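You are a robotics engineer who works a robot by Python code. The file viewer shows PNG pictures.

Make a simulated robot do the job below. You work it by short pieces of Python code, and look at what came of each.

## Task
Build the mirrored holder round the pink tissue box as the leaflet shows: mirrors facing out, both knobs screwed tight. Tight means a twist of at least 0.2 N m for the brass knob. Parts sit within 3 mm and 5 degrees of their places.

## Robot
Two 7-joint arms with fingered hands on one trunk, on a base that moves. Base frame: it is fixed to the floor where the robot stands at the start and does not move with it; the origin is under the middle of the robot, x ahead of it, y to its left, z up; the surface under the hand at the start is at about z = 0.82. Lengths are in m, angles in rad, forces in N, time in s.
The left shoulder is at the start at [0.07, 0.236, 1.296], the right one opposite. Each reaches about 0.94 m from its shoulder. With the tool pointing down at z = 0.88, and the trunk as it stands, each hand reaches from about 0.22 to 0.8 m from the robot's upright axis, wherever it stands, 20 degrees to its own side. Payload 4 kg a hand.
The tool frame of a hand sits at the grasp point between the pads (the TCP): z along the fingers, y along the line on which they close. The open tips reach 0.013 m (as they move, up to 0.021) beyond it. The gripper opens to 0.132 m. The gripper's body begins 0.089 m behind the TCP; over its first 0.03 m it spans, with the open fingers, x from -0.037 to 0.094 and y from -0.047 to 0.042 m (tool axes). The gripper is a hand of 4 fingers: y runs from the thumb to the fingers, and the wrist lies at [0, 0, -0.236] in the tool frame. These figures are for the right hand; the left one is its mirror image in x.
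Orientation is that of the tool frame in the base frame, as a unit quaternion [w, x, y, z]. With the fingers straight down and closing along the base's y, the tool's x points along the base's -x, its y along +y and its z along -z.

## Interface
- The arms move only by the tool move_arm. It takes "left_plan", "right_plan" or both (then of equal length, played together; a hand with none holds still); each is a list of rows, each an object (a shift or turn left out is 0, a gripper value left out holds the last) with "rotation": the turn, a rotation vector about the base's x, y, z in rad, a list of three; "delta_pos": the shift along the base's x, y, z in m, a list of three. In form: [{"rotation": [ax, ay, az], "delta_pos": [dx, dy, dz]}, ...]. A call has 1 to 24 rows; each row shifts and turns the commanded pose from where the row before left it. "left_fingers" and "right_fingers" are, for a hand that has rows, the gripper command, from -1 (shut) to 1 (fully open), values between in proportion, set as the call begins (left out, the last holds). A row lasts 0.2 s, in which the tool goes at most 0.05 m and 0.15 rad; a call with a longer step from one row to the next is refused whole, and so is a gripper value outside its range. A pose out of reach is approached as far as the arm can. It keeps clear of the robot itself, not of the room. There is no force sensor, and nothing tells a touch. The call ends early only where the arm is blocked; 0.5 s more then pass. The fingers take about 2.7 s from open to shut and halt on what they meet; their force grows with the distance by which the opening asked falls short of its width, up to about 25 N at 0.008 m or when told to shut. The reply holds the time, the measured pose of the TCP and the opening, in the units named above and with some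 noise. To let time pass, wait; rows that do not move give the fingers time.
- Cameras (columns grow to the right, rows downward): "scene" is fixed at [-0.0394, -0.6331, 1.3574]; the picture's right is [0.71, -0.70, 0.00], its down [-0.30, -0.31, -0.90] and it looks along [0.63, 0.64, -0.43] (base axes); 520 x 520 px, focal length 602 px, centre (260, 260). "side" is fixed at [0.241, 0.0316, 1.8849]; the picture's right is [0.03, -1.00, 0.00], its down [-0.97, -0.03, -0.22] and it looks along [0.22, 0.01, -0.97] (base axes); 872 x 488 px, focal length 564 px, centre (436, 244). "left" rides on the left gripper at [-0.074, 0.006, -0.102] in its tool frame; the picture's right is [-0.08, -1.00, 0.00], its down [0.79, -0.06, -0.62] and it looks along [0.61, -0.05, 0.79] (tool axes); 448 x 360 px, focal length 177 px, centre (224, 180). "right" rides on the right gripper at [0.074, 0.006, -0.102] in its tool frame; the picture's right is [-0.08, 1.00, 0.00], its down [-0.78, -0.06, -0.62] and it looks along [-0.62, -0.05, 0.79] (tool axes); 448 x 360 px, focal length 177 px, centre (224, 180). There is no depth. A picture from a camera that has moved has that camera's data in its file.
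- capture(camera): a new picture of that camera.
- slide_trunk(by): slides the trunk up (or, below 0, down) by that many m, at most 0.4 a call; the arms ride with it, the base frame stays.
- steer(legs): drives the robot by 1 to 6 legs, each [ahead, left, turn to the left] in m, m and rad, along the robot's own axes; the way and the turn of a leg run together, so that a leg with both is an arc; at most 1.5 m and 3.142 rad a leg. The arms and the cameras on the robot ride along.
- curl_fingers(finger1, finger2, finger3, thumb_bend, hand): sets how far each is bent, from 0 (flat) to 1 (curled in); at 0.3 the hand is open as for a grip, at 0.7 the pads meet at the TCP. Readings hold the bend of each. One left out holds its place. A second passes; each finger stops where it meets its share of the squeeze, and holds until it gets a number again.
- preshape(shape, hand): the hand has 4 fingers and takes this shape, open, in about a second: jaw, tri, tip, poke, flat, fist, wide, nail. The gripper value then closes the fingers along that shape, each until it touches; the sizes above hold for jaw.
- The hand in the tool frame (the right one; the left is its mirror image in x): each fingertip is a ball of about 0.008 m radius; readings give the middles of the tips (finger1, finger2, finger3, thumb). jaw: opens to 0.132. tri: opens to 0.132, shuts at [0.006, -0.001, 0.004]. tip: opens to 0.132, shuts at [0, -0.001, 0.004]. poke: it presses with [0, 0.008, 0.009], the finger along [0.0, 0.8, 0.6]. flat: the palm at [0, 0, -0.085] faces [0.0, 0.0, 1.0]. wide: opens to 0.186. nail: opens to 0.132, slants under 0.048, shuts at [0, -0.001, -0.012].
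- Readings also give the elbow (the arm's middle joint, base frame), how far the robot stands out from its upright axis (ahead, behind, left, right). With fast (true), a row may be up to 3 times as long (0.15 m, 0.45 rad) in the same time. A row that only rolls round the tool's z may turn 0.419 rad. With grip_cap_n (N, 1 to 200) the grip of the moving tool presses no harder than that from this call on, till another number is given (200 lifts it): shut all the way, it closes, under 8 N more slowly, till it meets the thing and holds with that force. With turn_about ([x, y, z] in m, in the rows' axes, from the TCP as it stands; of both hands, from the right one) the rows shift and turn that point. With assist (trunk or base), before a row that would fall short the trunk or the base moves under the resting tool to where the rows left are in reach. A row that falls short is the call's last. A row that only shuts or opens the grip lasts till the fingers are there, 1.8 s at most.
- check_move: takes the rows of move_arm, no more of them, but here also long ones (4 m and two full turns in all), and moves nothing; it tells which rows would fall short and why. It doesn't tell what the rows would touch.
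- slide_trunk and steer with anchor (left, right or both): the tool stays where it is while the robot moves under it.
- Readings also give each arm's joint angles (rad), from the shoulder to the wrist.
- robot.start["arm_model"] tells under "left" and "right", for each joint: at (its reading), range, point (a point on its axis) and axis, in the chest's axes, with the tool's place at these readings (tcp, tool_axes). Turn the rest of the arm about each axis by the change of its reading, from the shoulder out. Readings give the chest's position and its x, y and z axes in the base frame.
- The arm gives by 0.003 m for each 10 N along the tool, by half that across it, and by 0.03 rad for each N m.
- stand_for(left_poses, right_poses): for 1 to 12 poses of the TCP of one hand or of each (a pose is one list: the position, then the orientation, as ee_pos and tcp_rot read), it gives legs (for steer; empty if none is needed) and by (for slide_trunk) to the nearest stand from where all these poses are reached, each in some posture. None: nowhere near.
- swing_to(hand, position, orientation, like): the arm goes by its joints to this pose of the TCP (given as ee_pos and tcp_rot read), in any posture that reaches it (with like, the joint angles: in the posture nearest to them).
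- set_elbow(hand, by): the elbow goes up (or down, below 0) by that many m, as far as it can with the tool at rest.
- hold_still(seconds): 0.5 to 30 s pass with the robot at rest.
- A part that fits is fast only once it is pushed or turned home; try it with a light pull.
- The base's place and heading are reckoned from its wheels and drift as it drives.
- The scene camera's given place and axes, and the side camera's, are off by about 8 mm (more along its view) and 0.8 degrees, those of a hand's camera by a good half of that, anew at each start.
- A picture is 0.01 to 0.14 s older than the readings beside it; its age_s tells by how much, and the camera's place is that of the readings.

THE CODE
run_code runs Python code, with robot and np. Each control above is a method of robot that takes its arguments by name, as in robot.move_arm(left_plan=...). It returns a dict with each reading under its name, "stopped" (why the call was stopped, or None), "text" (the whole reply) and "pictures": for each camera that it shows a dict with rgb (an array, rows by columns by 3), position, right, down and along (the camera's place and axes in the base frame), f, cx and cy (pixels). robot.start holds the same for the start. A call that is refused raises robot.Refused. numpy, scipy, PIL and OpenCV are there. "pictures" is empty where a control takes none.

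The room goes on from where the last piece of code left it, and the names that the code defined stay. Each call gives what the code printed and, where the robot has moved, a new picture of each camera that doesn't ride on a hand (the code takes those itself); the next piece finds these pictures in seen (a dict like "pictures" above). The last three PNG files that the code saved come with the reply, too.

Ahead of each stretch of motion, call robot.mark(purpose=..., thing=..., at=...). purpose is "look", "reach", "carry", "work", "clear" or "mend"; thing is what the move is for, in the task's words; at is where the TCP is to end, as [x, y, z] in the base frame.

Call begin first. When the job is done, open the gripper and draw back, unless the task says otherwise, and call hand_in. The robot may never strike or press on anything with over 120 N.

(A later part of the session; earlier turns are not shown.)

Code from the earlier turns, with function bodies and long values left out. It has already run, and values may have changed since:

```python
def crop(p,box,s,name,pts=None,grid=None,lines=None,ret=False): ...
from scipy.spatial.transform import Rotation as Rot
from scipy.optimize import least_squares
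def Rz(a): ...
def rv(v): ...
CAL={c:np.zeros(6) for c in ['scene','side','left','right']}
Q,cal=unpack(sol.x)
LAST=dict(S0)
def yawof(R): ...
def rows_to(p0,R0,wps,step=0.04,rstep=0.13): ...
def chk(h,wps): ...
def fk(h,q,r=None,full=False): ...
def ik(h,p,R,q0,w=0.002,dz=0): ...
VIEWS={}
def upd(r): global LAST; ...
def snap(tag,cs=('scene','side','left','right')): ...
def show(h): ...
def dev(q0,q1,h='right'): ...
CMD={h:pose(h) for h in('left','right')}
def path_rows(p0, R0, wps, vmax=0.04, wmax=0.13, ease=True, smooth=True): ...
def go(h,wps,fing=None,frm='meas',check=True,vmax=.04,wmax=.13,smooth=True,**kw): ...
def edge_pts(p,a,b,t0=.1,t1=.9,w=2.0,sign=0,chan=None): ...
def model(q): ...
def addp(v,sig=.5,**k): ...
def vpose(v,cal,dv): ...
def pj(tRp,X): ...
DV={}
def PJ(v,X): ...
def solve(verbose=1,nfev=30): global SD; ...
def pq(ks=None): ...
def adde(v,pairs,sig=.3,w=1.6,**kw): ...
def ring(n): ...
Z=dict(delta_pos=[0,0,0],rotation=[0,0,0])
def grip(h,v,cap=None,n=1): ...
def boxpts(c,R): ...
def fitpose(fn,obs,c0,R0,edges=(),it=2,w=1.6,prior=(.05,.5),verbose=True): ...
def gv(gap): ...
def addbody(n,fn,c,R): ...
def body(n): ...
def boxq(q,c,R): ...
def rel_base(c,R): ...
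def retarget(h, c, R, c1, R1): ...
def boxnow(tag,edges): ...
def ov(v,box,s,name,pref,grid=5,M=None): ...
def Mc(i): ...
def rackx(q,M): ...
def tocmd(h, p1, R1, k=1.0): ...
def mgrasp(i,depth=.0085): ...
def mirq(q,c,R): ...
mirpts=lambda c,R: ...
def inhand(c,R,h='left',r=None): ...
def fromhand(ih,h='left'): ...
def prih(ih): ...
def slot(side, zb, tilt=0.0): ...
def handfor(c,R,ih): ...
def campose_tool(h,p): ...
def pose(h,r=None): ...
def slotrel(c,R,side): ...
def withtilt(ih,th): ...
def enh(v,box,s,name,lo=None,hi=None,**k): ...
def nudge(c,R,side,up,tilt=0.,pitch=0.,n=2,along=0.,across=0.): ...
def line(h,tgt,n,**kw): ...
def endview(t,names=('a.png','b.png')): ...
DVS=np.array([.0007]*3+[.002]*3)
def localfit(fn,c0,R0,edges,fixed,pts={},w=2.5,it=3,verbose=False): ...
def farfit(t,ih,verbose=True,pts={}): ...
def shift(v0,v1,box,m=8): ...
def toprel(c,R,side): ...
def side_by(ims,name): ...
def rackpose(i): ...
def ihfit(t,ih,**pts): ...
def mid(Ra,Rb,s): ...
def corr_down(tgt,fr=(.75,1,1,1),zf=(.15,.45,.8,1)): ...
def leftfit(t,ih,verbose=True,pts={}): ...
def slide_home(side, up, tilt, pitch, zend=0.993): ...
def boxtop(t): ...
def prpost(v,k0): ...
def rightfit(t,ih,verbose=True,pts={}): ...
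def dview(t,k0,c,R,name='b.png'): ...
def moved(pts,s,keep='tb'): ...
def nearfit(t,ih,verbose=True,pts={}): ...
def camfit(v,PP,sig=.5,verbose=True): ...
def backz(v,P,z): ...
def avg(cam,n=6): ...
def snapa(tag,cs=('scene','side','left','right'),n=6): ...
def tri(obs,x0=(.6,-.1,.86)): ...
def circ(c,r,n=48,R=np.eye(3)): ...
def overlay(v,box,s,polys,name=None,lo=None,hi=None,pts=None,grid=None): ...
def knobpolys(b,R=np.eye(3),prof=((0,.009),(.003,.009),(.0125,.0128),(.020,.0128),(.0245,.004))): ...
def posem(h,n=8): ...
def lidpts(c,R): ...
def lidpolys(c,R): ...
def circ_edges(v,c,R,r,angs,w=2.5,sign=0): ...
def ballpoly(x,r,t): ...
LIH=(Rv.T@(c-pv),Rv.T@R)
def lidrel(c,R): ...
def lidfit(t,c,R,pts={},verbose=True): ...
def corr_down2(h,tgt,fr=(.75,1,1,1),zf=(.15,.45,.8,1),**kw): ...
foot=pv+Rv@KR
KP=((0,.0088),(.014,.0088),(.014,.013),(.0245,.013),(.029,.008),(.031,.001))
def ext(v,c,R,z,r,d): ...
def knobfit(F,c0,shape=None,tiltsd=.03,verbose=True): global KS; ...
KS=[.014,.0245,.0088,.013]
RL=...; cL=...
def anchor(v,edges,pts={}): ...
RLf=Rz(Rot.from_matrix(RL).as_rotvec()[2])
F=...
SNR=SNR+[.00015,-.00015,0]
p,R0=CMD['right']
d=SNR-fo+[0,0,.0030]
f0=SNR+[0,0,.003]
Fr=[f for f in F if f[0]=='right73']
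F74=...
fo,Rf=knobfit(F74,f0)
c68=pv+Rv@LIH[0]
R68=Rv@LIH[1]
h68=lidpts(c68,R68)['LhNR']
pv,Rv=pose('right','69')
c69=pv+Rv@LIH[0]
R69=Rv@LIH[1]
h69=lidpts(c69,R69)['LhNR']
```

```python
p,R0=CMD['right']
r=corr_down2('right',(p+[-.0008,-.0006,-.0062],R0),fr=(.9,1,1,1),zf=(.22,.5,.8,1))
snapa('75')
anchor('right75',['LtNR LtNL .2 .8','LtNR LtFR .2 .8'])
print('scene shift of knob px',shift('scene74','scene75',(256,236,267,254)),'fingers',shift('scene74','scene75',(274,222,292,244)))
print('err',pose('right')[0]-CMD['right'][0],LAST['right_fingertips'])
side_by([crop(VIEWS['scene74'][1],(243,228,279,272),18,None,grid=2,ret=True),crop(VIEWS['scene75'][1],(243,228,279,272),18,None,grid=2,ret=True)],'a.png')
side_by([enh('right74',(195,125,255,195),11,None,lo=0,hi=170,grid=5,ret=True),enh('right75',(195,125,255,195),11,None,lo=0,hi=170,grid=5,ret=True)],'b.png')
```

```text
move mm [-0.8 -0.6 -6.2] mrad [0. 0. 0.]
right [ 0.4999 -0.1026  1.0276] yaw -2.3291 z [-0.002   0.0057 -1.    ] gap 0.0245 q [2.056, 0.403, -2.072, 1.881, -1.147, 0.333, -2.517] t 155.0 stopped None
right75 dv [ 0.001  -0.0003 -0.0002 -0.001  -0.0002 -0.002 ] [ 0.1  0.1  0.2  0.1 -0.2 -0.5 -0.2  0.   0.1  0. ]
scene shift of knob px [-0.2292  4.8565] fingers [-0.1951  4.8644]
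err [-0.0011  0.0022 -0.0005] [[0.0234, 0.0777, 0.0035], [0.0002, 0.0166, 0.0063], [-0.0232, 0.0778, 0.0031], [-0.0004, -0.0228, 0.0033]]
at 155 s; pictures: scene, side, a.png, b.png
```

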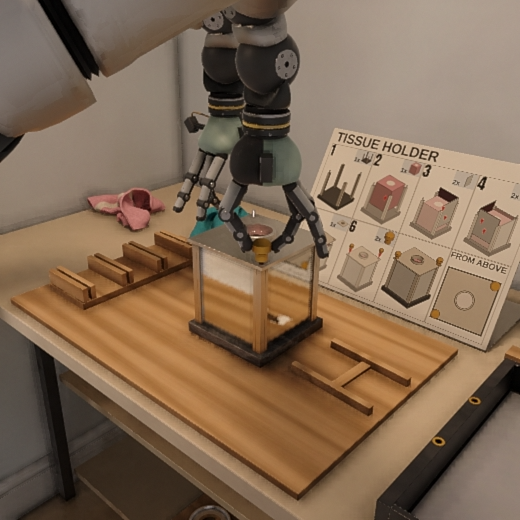

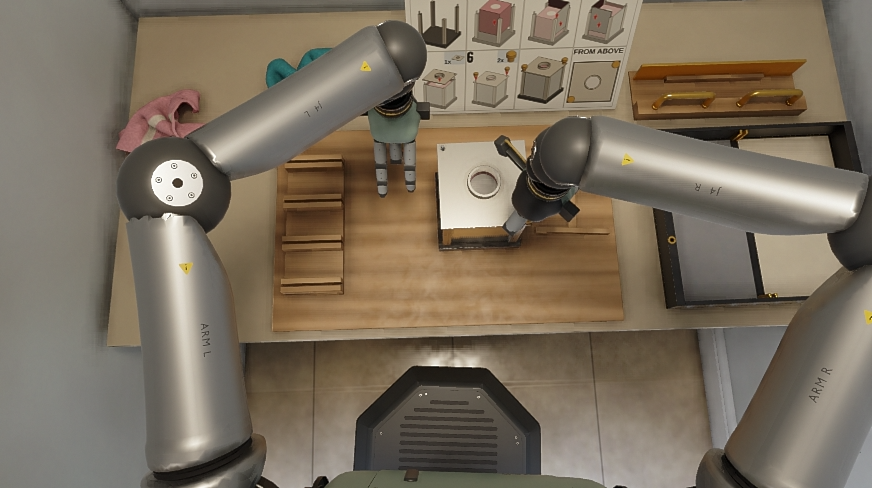

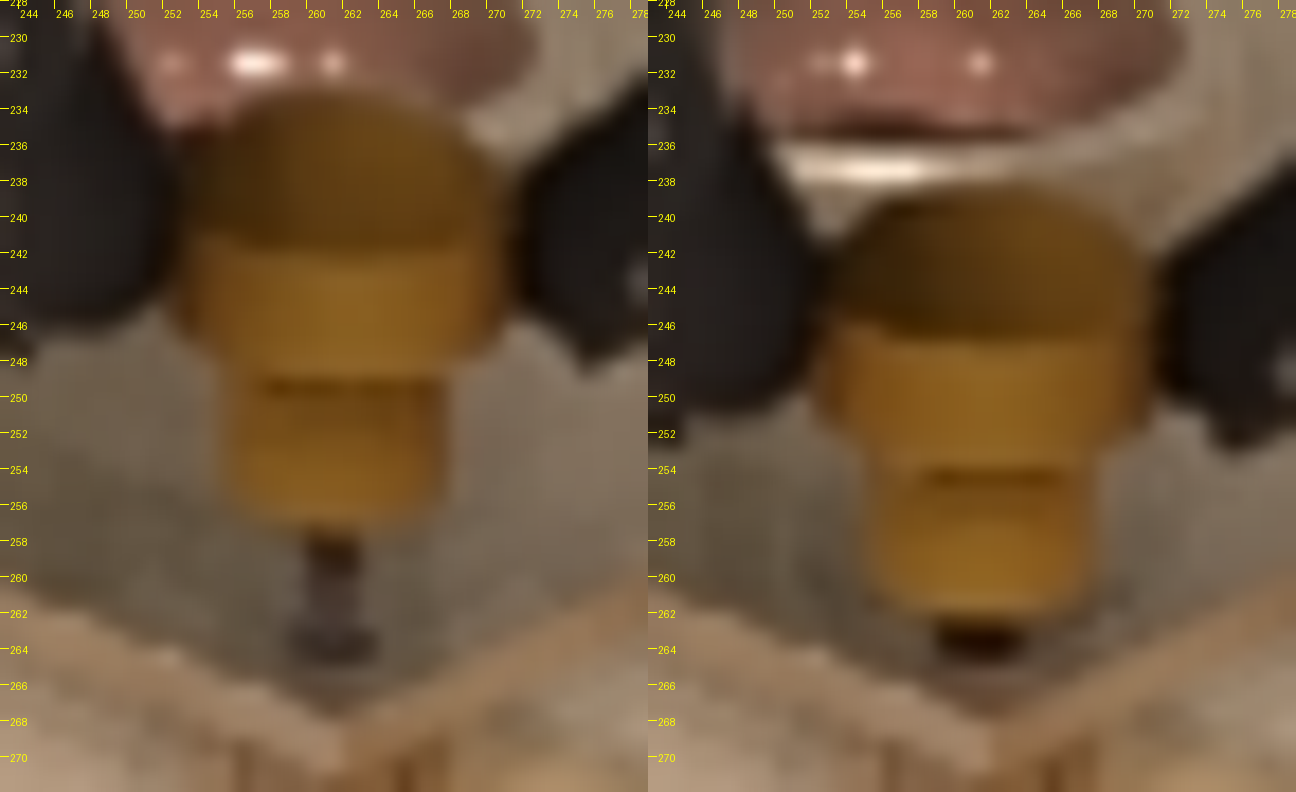

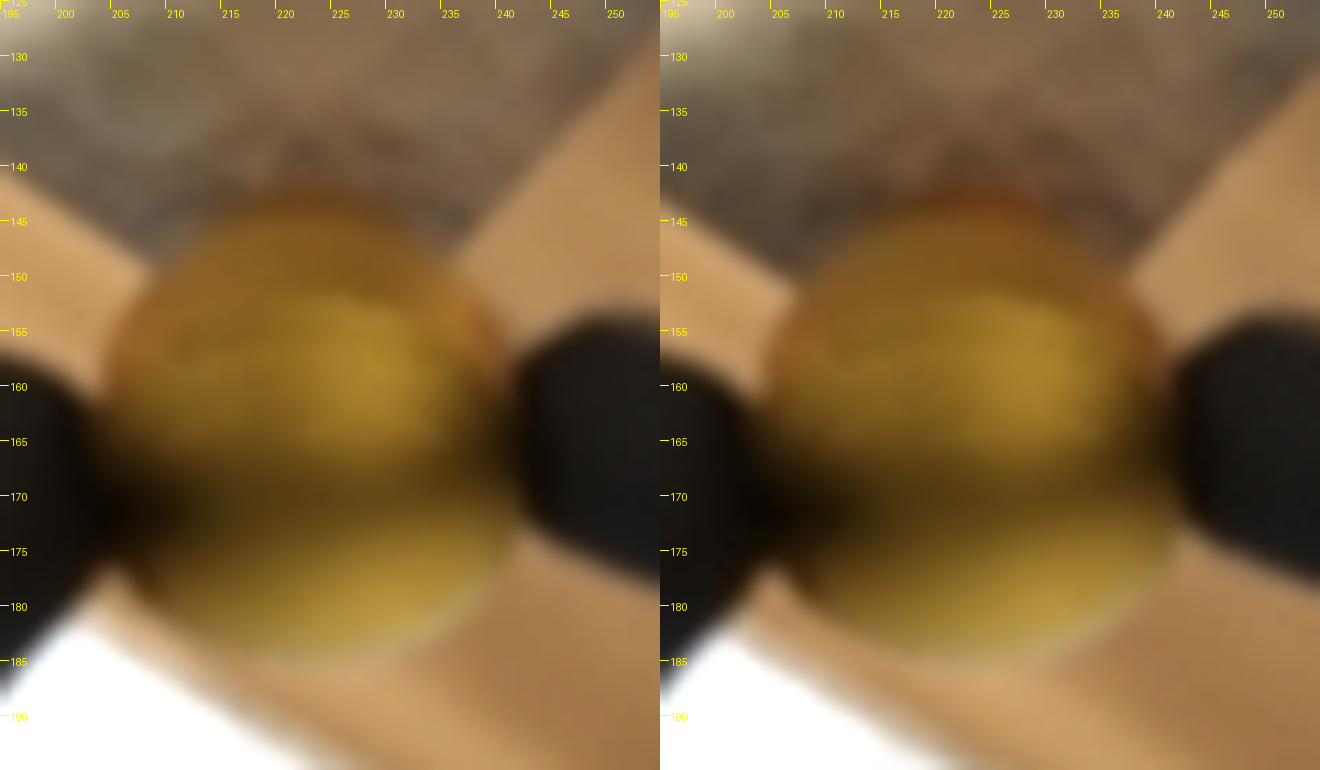

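```python
p,R0=CMD['right']
r=line('right',(p+[0,0,-.003],R0),2)
snapa('76')
print('scene shift of knob px',shift('scene75','scene76',(256,241,267,258)),'fingers',shift('scene75','scene76',(274,227,292,249)),'hand',shift('scene75','scene76',(240,150,290,185)))
print('err',pose('right')[0]-CMD['right'][0],LAST['right_fingertips'])
side_by([crop(VIEWS['scene75'][1],(243,232,279,276),18,None,grid=2,ret=True),crop(VIEWS['scene76'][1],(243,232,279,276),18,None,grid=2,ret=True)],'a.png')
side_by([enh('right75',(195,125,255,195),11,None,lo=0,hi=170,grid=5,ret=True),enh('right76',(195,125,255,195),11,None,lo=0,hi=170,grid=5,ret=True)],'b.png')
```

```text
move mm [ 0.  0. -3.] mrad [0. 0. 0.]
right [ 0.5013 -0.1023  1.025 ] yaw -2.3298 z [-0.0038  0.006  -1.    ] gap 0.0245 q [2.053, 0.401, -2.073, 1.88, -1.145, 0.33, -2.515] t 155.7 stopped None
scene shift of knob px [-0.5596  1.9461] fingers [-0.5314  1.6885] hand [-0.3559  1.8705]
err [ 0.0003  0.0025 -0.0001] [[0.0234, 0.0777, 0.0035], [0.0001, 0.0164, 0.0051], [-0.0232, 0.0778, 0.0031], [-0.0004, -0.0228, 0.0033]]
at 156 s; pictures: scene, side, a.png, b.png
```

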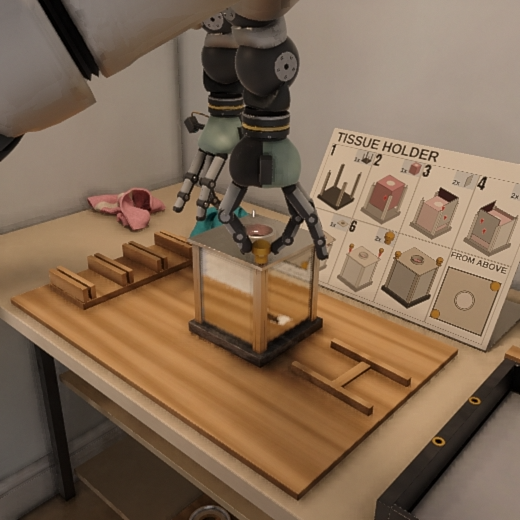

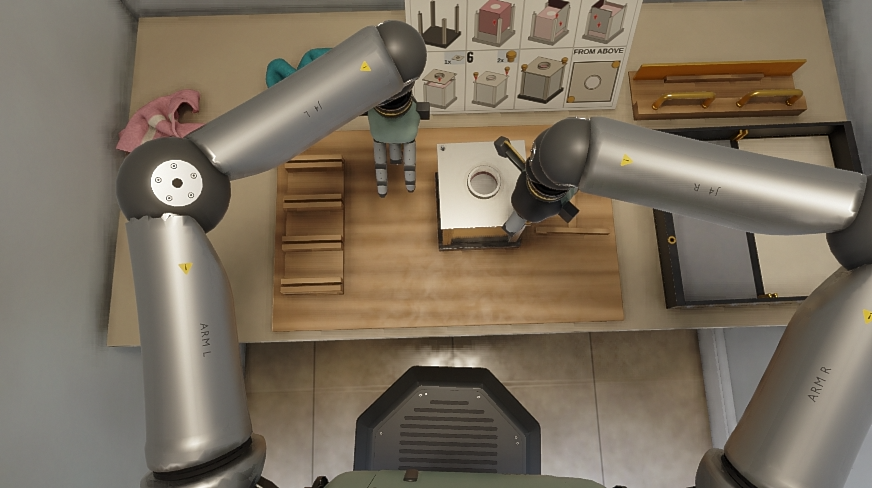

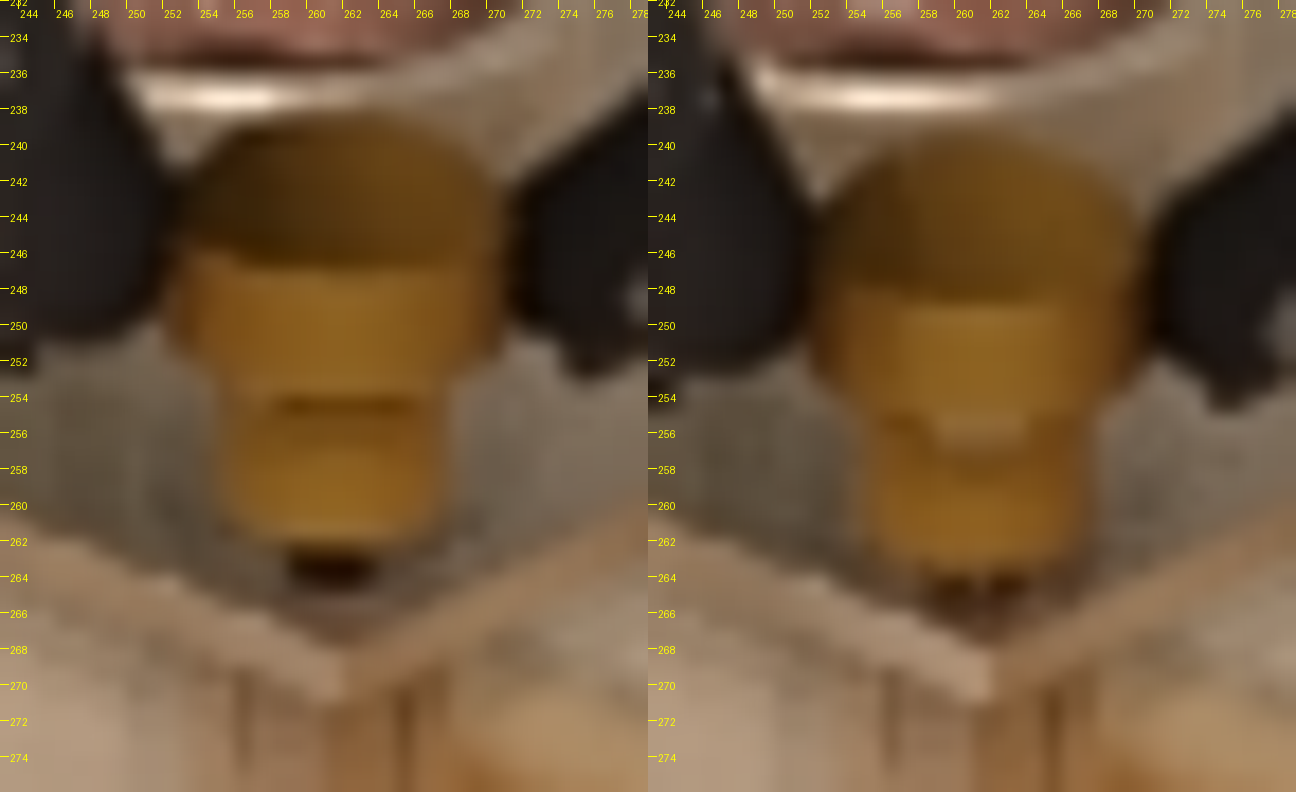

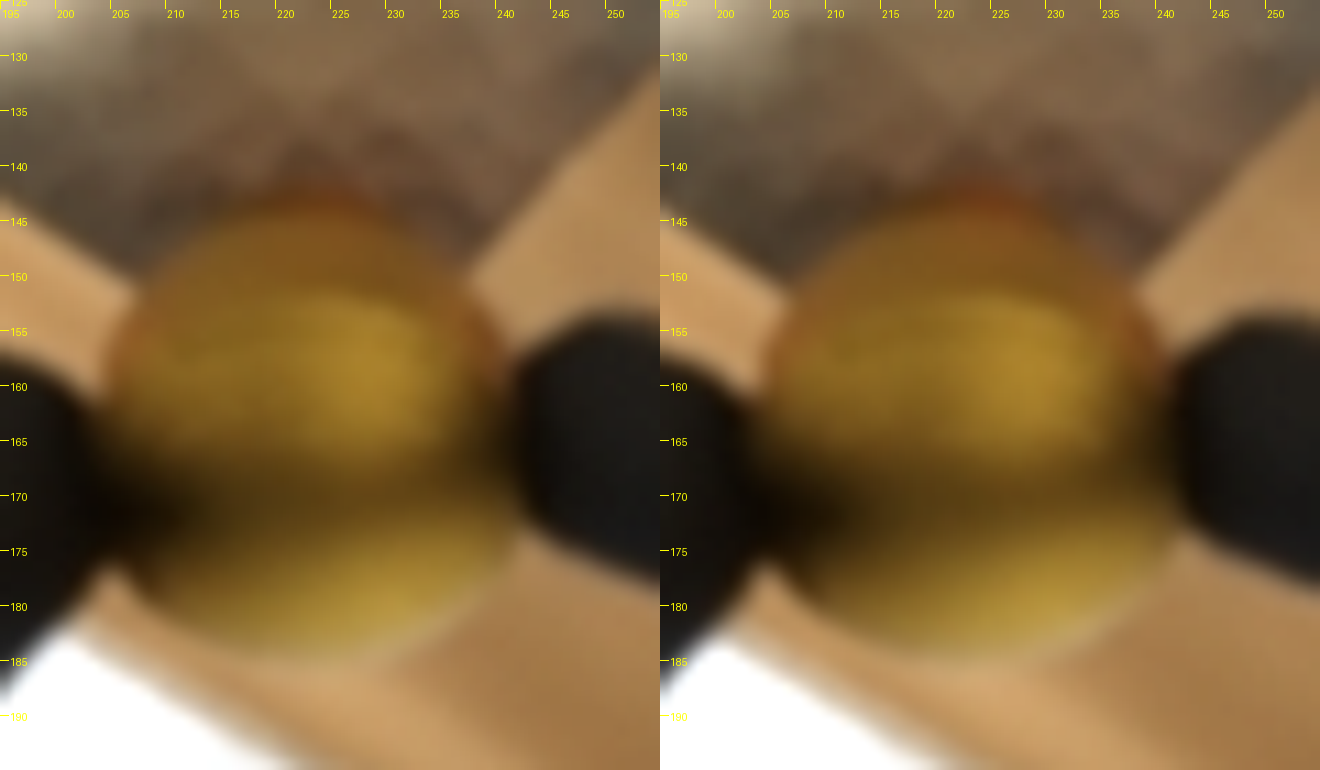

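```python
p,R0=CMD['right']
r=line('right',(p+[0,0,-.0012],R0),1)
snapa('77')
print('scene shift of knob px',shift('scene76','scene77',(254,240,267,252)),'fingers',shift('scene76','scene77',(274,229,292,251)),'hand',shift('scene76','scene77',(240,150,290,185)))
print('err',pose('right')[0]-CMD['right'][0],LAST['right_fingertips'])
side_by([crop(VIEWS['scene76'][1],(243,232,279,276),18,None,grid=2,ret=True),crop(VIEWS['scene77'][1],(243,232,279,276),18,None,grid=2,ret=True)],'a.png')
print('hand cam: knob',shift('right76','right77',(207,148,238,186)),'lid',shift('right76','right77',(170,5,250,60)))
```

```text
move mm [ 0.   0.  -1.2] mrad [0. 0. 0.]
right [ 0.5014 -0.1024  1.0247] yaw -2.3288 z [-0.0043  0.0065 -1.    ] gap 0.0246 q [2.051, 0.401, -2.073, 1.878, -1.145, 0.33, -2.519] t 156.1 stopped None
scene shift of knob px [-0.0914 -0.035 ] fingers [-0.002   0.0879] hand [0.0522 0.1253]
err [0.0004 0.0024 0.0008] [[0.0234, 0.0777, 0.0035], [0.0001, 0.0164, 0.0051], [-0.0232, 0.0778, 0.0031], [-0.0004, -0.0228, 0.0033]]
hand cam: knob [0.0013 0.1955] lid [-0.0098  0.1597]
at 156 s; pictures: scene, side, a.png
```

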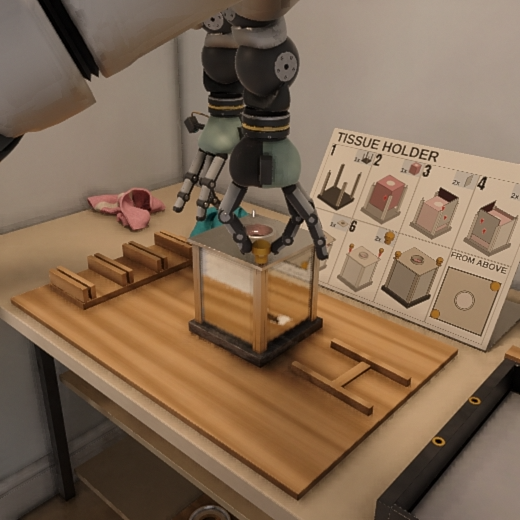

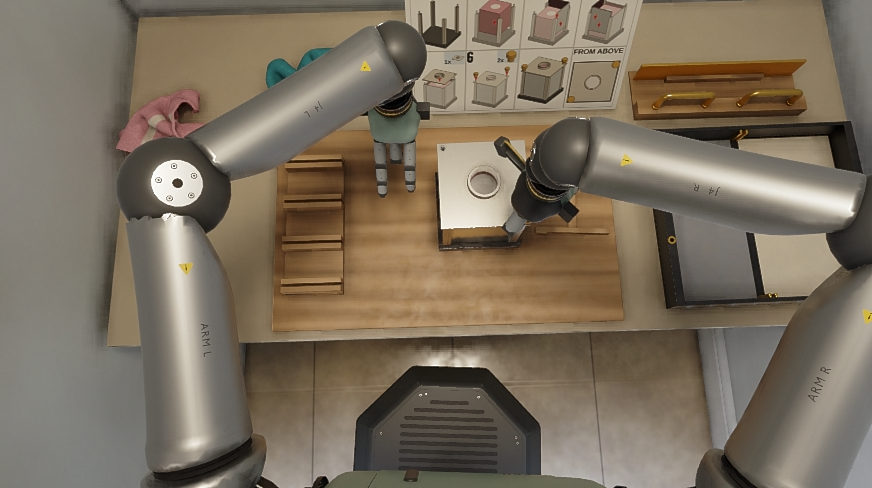

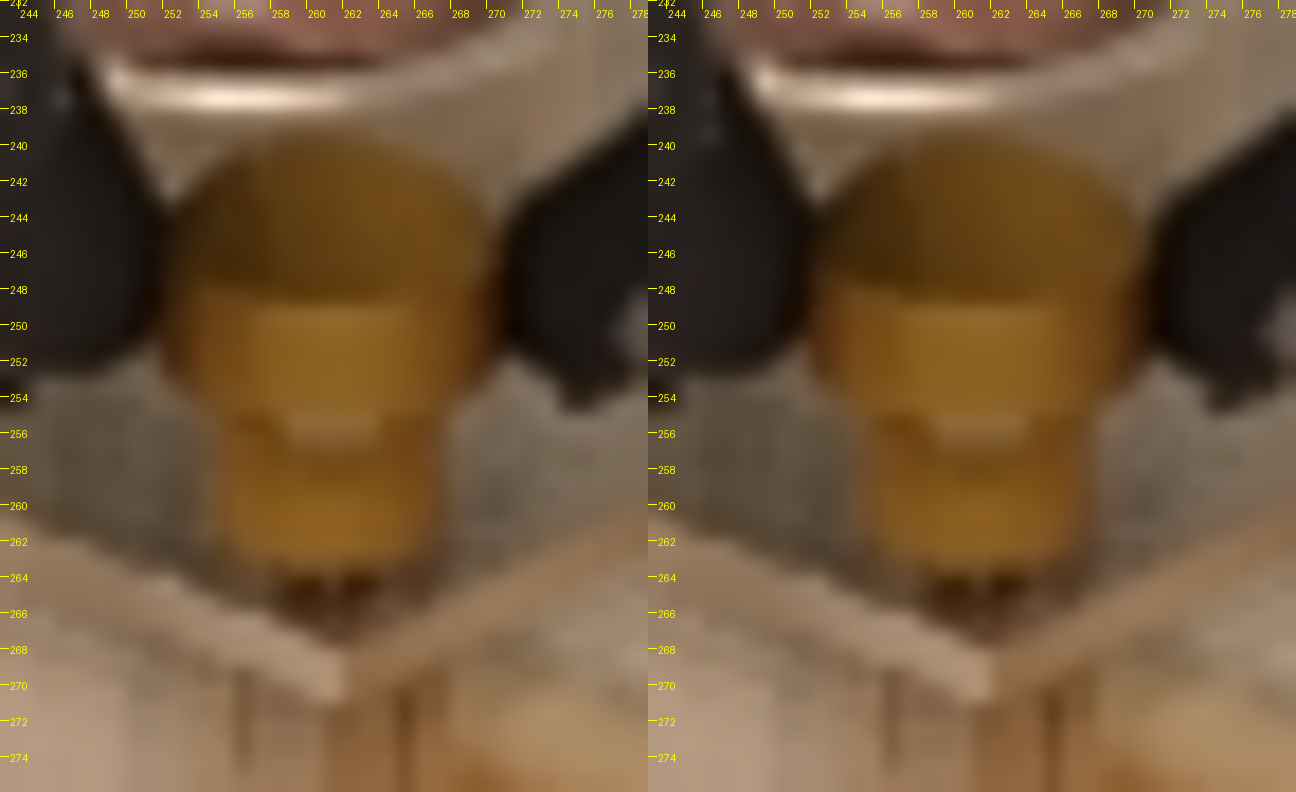

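```python
def roll(h,ang,kin=(0,0),dz=0.,shift_=(0,0),wmax=.40,ease=True,**kw):
    # turn about the upright through the point kin (tool x,y); ang<0 is clockwise from above
    p,R=CMD[h]; n=int(np.ceil(abs(ang)/wmax))+(1 if ease and abs(ang)>2*wmax else 0); w=np.ones(n)
    if ease and n>2: w[0]=w[-1]=.5
    w/=w.sum(); off=R@[kin[0],kin[1],0]; off[2]=0
    rows=[dict(delta_pos=[shift_[0]*f,shift_[1]*f,dz*f],rotation=[0,0,ang*f]) for f in w]
    if np.any(off): kw['turn_about']=off.tolist()
    r=upd(robot.move_arm(**{h+'_plan':rows},**kw))
    CMD[h]=(p+off-Rz(ang)@off+[shift_[0],shift_[1],dz],Rz(ang)@R)
    show(h); pm,Rm=pose(h); print(n,'rows; err mm',1e3*(pm-CMD[h][0]),'mrad',1e3*Rot.from_matrix(Rm@CMD[h][1].T).as_rotvec(),r[h+'_fingertips'],r.get(h+" joints allow a turn about the tool's z of"))
    if r['stopped']: print(r['text'])
    return r
robot.mark(purpose='work',thing='right brass knob',at=[float(SNR[0]),float(SNR[1]),1.023])
try:
    r=roll('right',-5.2,kin=(-.0008,-.0022),dz=-.0008)
except robot.Refused as e: print('refused',e)
```

```text
right [ 0.5007 -0.1005  1.0238] yaw -1.2468 z [-0.0015 -0.0022 -1.    ] gap 0.0249 q [1.965, 0.422, -1.957, 1.859, -1.262, 0.279, 2.655] t 159.2 stopped None
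14 rows; err mm [-0.0039  1.9184  0.6903] mrad [-3.4886  5.5423  3.2307] [[0.0234, 0.0777, 0.0035], [0.0001, 0.0178, 0.0034], [-0.0232, 0.0778, 0.0031], [-0.0004, -0.0228, 0.0033]] [0.349, -5.76]
at 159 s; pictures: scene, side
```

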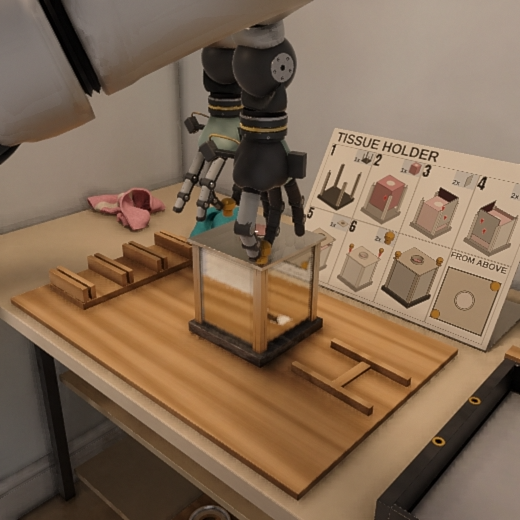

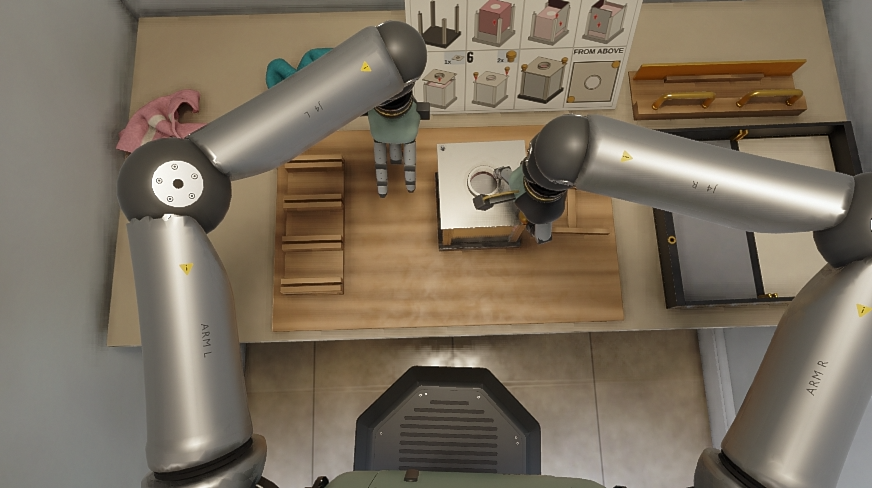

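```python
snapa('78')
def holder_moved(t,ref='70'):
    print('holder px: scene base near',shift('scene'+ref,'scene'+t,(248,345,276,370)).round(2),'left',shift('scene'+ref,'scene'+t,(184,312,204,338)).round(2),'right',shift('scene'+ref,'scene'+t,(308,312,328,334)).round(2),'side base NL',shift('side'+ref,'side'+t,(434,236,452,254)).round(2))
holder_moved('77'); holder_moved('78')
side_by([crop(VIEWS['scene77'][1],(243,232,279,276),18,None,grid=2,ret=True),crop(VIEWS['scene78'][1],(243,232,279,276),18,None,grid=2,ret=True)],'a.png')
side_by([enh('right77',(185,115,265,195),8,None,lo=0,hi=170,grid=5,ret=True),enh('right78',(185,115,265,195),8,None,lo=0,hi=170,grid=5,ret=True)],'b.png')
crop(VIEWS['right78'][1],(0,0,448,360),2.5,'c.png',grid=40)
```

```text
holder px: scene base near [-0.01  0.64] left [ 0.02 -0.  ] right [0.01 0.03] side base NL [ 0.   -0.02]
holder px: scene base near [0.1 0.6] left [0.03 0.02] right [0.02 0.04] side base NL [ 0.   -0.01]
at 159 s; pictures: a.png, b.png, c.png
```

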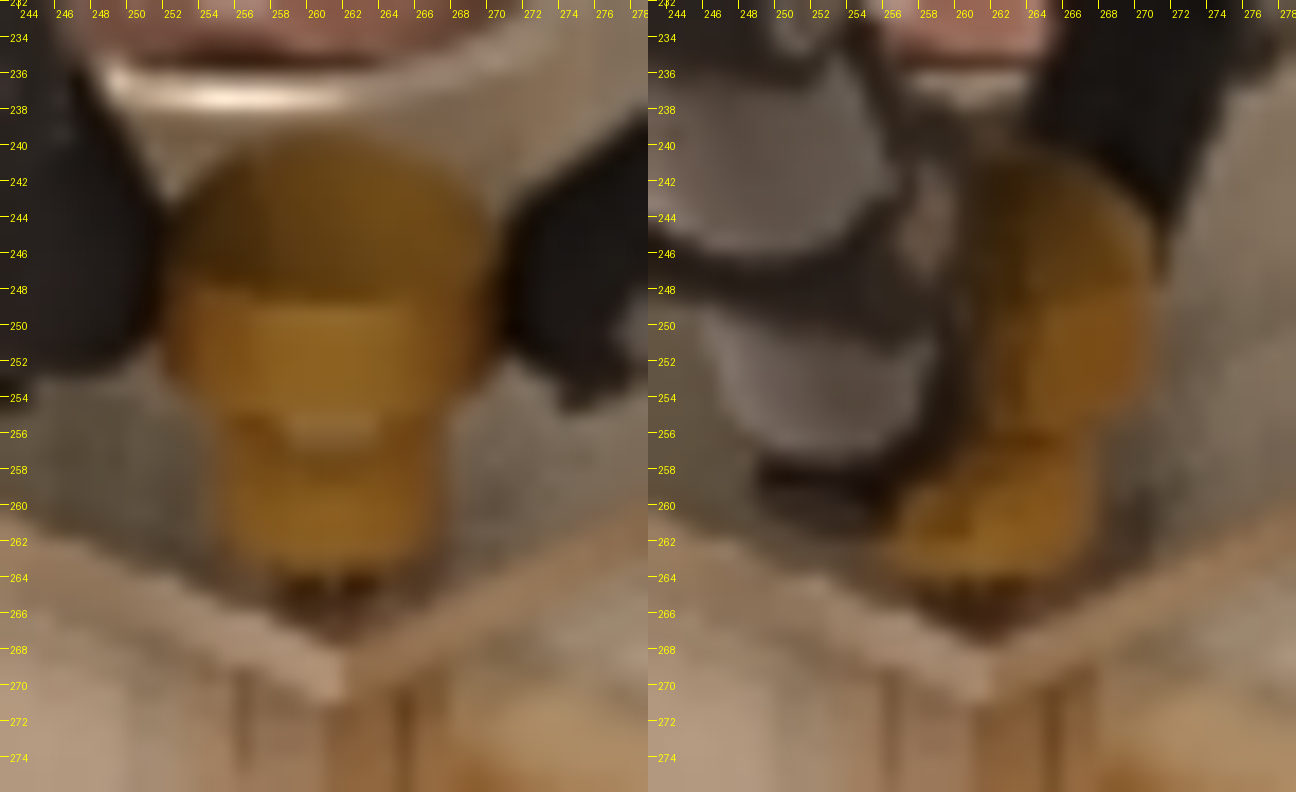

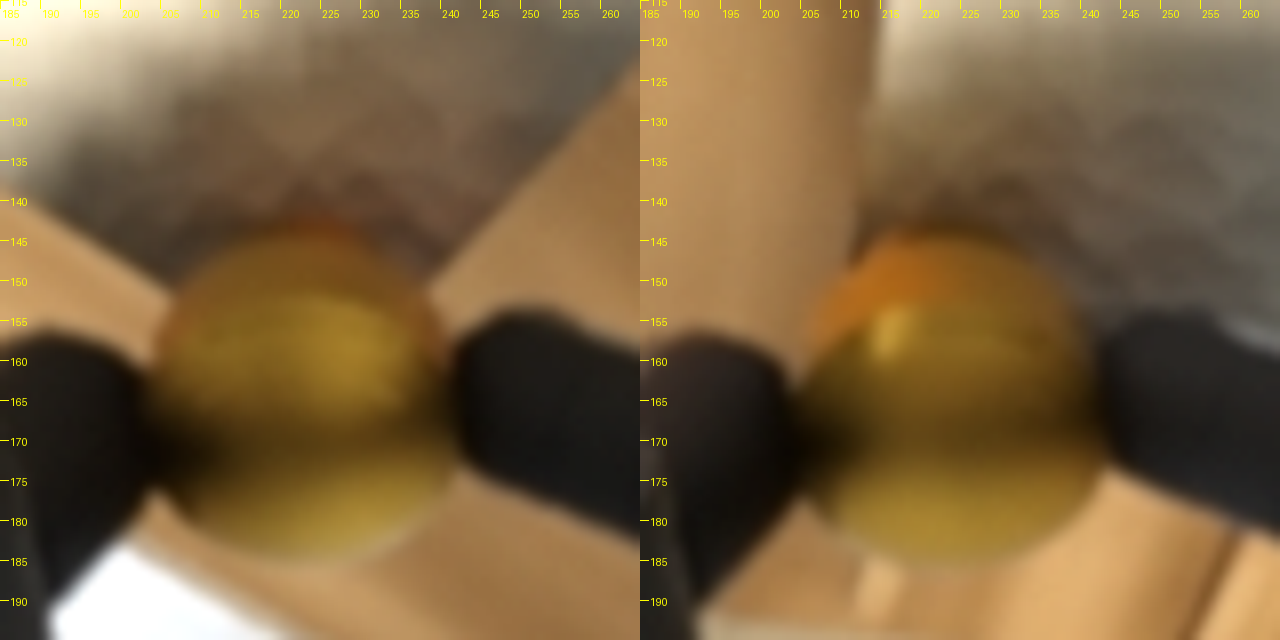

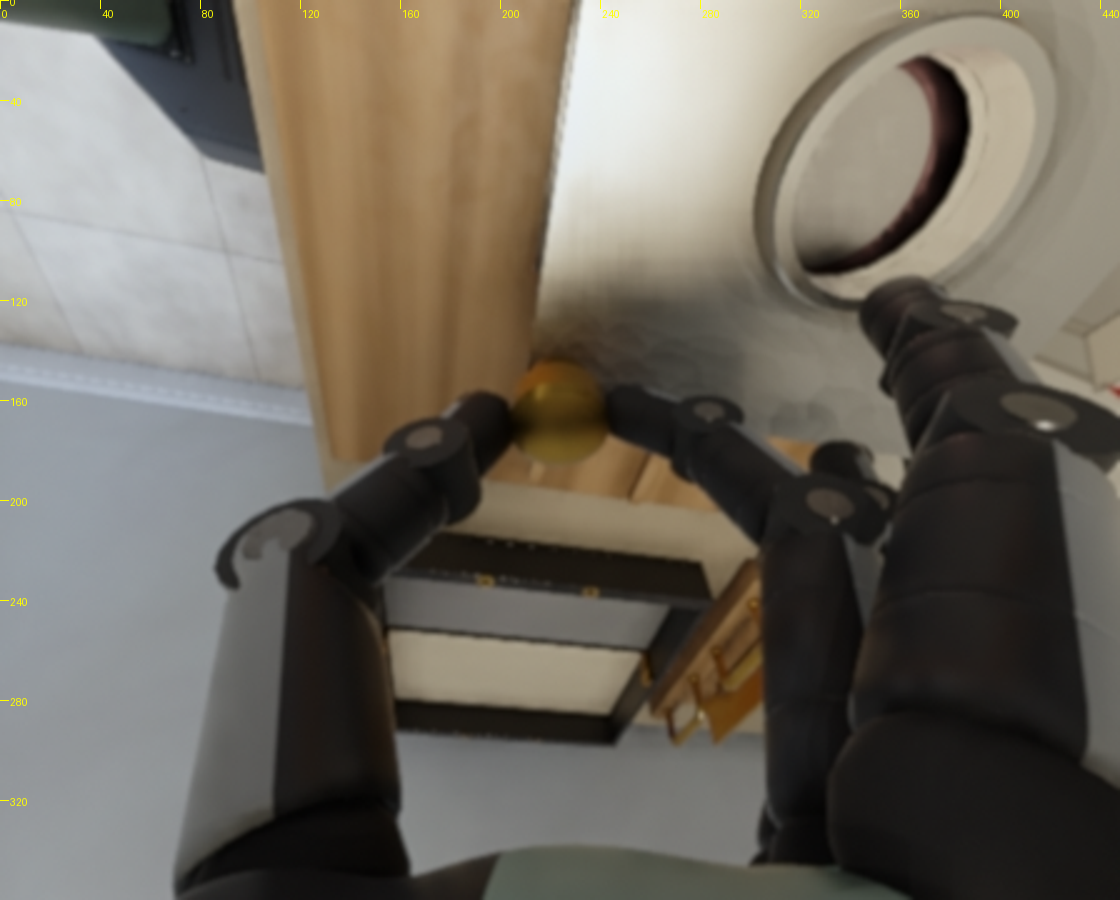

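```python
r=grip('right',gv(.038))
ft=np.array(r['right_fingertips'])
if r['right_finger_gap']>.031 and max(ft[0,2],ft[2,2])<.0045:
    r=roll('right',5.55,kin=(-.0008,-.0022),dz=.0025,wmax=.41)
snapa('79')
side_by([crop(VIEWS['scene77'][1],(243,232,279,276),18,None,grid=2,ret=True),crop(VIEWS['scene79'][1],(243,232,279,276),18,None,grid=2,ret=True)],'a.png')
side_by([enh('right77',(185,115,265,195),8,None,lo=0,hi=170,grid=5,ret=True),enh('right79',(185,115,265,195),8,None,lo=0,hi=170,grid=5,ret=True)],'b.png')
print(shift('scene77','scene79',(255,238,267,253)),shift('scene77','scene79',(254,252,268,266))); holder_moved('79')
```

```text
right [ 0.5015 -0.1005  1.0218] yaw -1.2448 z [-0.0019 -0.0019 -1.    ] gap 0.0399 q [1.963, 0.422, -1.958, 1.859, -1.26, 0.278, 2.655] t 160.7 stopped None
[0.02, 0.58, 0.02, 0.58] [[0.0231, 0.1006, -0.0106], [0.0002, 0.0272, 0.0057], [-0.0225, 0.1005, -0.0104], [-0.0003, -0.0293, 0.0033]]
right [ 0.5004 -0.1026  1.0247] yaw -1.9818 z [-0.003   0.0006 -1.    ] gap 0.0396 q [2.194, 0.311, -2.272, 1.901, -0.932, 0.41, -2.789] t 164.2 stopped None
15 rows; err mm [-0.7957  1.4264 -0.9742] mrad [2.3399 6.8797 1.4248] [[0.0229, 0.102, -0.011], [0.0002, 0.0272, 0.0057], [-0.0229, 0.103, -0.0133], [0.0003, -0.0282, 0.0032]] [5.934, -0.349]
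[1.789  1.0359] [0.0801 0.3146]
holder px: scene base near [-0.03  1.18] left [0.02 0.01] right [0.02 0.12] side base NL [ 0.01 -0.  ]
at 164 s; pictures: scene, side, a.png, b.png
```

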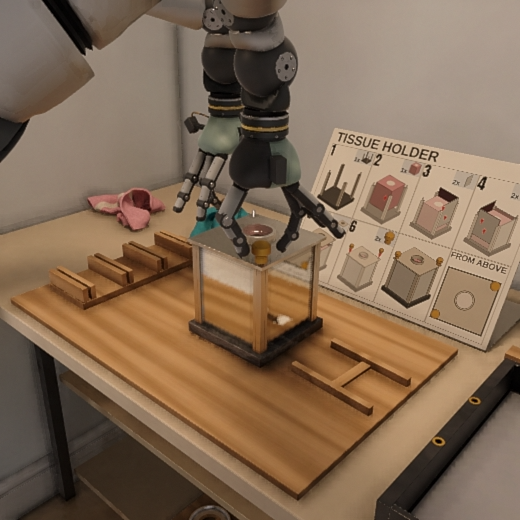

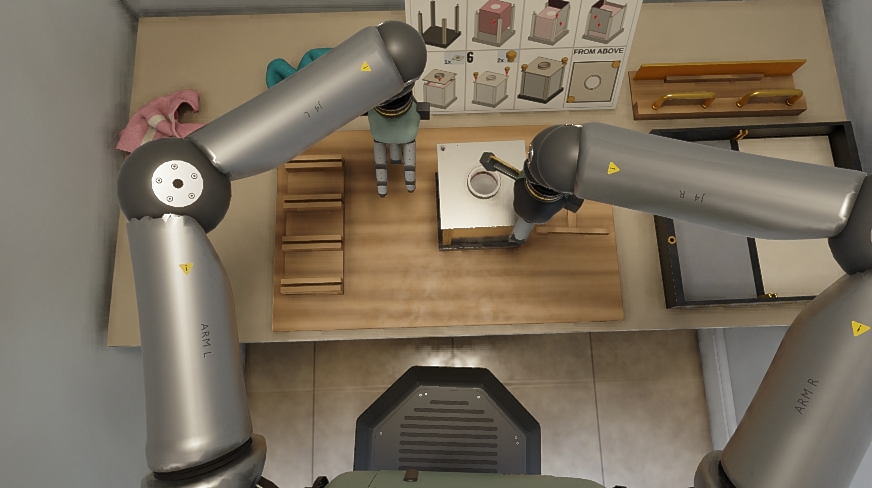

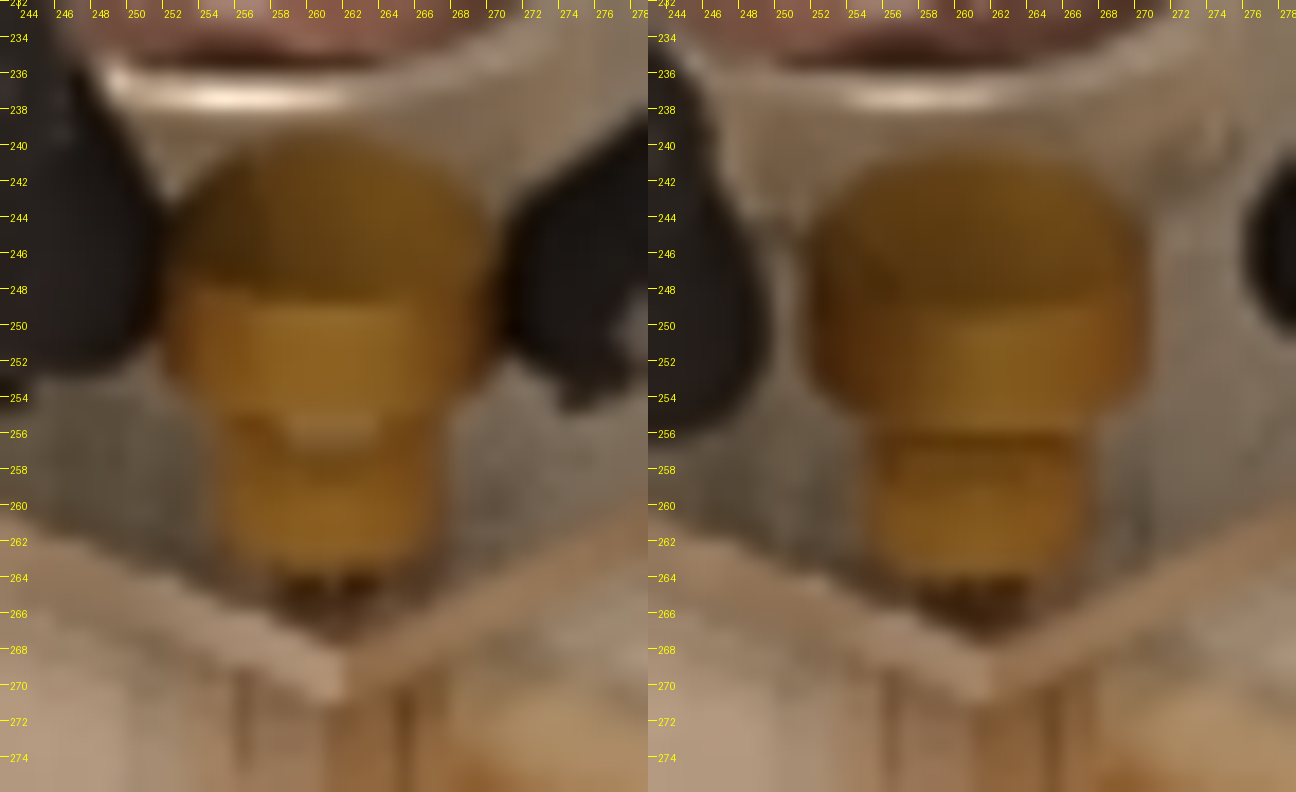

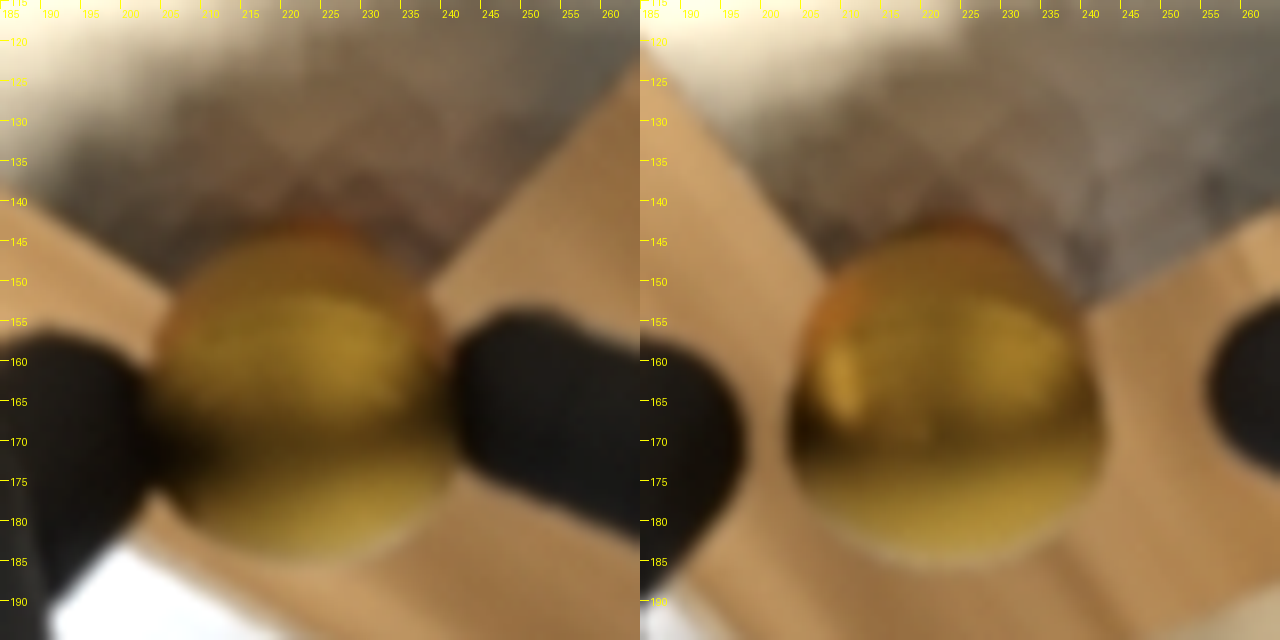

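```python
def roll(h,ang,kin=(0,0),dz=0.,shift_=(0,0),wmax=.41,ease=True,pre=0,fing=None,quiet=False,**kw):
    p,R=CMD[h]; n=int(np.ceil(abs(ang)/wmax))+(1 if ease and abs(ang)>2*wmax else 0); w=np.ones(n)
    if ease and n>2: w[0]=w[-1]=.5
    w/=w.sum(); off=R@[kin[0],kin[1],0]; off[2]=0
    rows=[Z]*pre+[dict(delta_pos=[shift_[0]*f,shift_[1]*f,dz*f],rotation=[0,0,ang*f]) for f in w]
    if np.any(off): kw['turn_about']=off.tolist()
    if fing is not None: kw[h+'_fingers']=fing
    r=upd(robot.move_arm(**{h+'_plan':rows},**kw))
    CMD[h]=(p+off-Rz(ang)@off+[shift_[0],shift_[1],dz],Rz(ang)@R)
    pm,Rm=pose(h); print('t',r['clock'],'z',pm[2].round(4),'gap',r[h+'_finger_gap'],'q7',r[h+'_joint angles'][6],'err mm',(1e3*(pm-CMD[h][0])).round(1),'mrad',(1e3*Rot.from_matrix(Rm@CMD[h][1].T).as_rotvec()).round(1),r[h+'_fingertips'],r.get(h+" joints allow a turn about the tool's z of"))
    if r['stopped']: print(r['text'])
    return r
KIN=(-.0007,-.0018)
r=grip('right',gv(.017),10)
r=roll('right',-4.2,kin=KIN,dz=-.0006)
snapa('80'); holder_moved('80')
side_by([crop(VIEWS['scene79'][1],(243,232,279,276),18,None,grid=2,ret=True),crop(VIEWS['scene80'][1],(243,232,279,276),18,None,grid=2,ret=True)],'a.png')
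side_by([enh('right77',(185,115,265,195),8,None,lo=0,hi=170,grid=5,ret=True),enh('right80',(185,115,265,195),8,None,lo=0,hi=170,grid=5,ret=True)],'b.png')
```

```text
right [ 0.5023 -0.101   1.0253] yaw -1.9865 z [-0.0028 -0.0003 -1.    ] gap 0.0271 q [2.192, 0.311, -2.272, 1.901, -0.932, 0.41, -2.786] t 165.5 stopped None
[0.15, 0.65, 0.12, 0.62] [[0.023, 0.0891, -0.0018], [-0.0001, 0.0175, 0.0027], [-0.0223, 0.092, -0.0038], [-0.0004, -0.0215, 0.0022]]
t 168.4 z 1.0228 gap 0.0248 q7 1.323 err mm [-0.7  1.1 -2.3] mrad [-4.3  2.9 -3.5] [[0.0233, 0.0783, 0.0042], [0.0005, 0.0184, 0.0048], [-0.0233, 0.0798, 0.0035], [-0.0007, -0.0203, 0.0029]] [1.745, -4.538]
holder px: scene base near [0.16 0.76] left [ 0.03 -0.01] right [0.02 0.02] side base NL [-0.02  0.01]
at 168 s; pictures: scene, side, a.png, b.png
```

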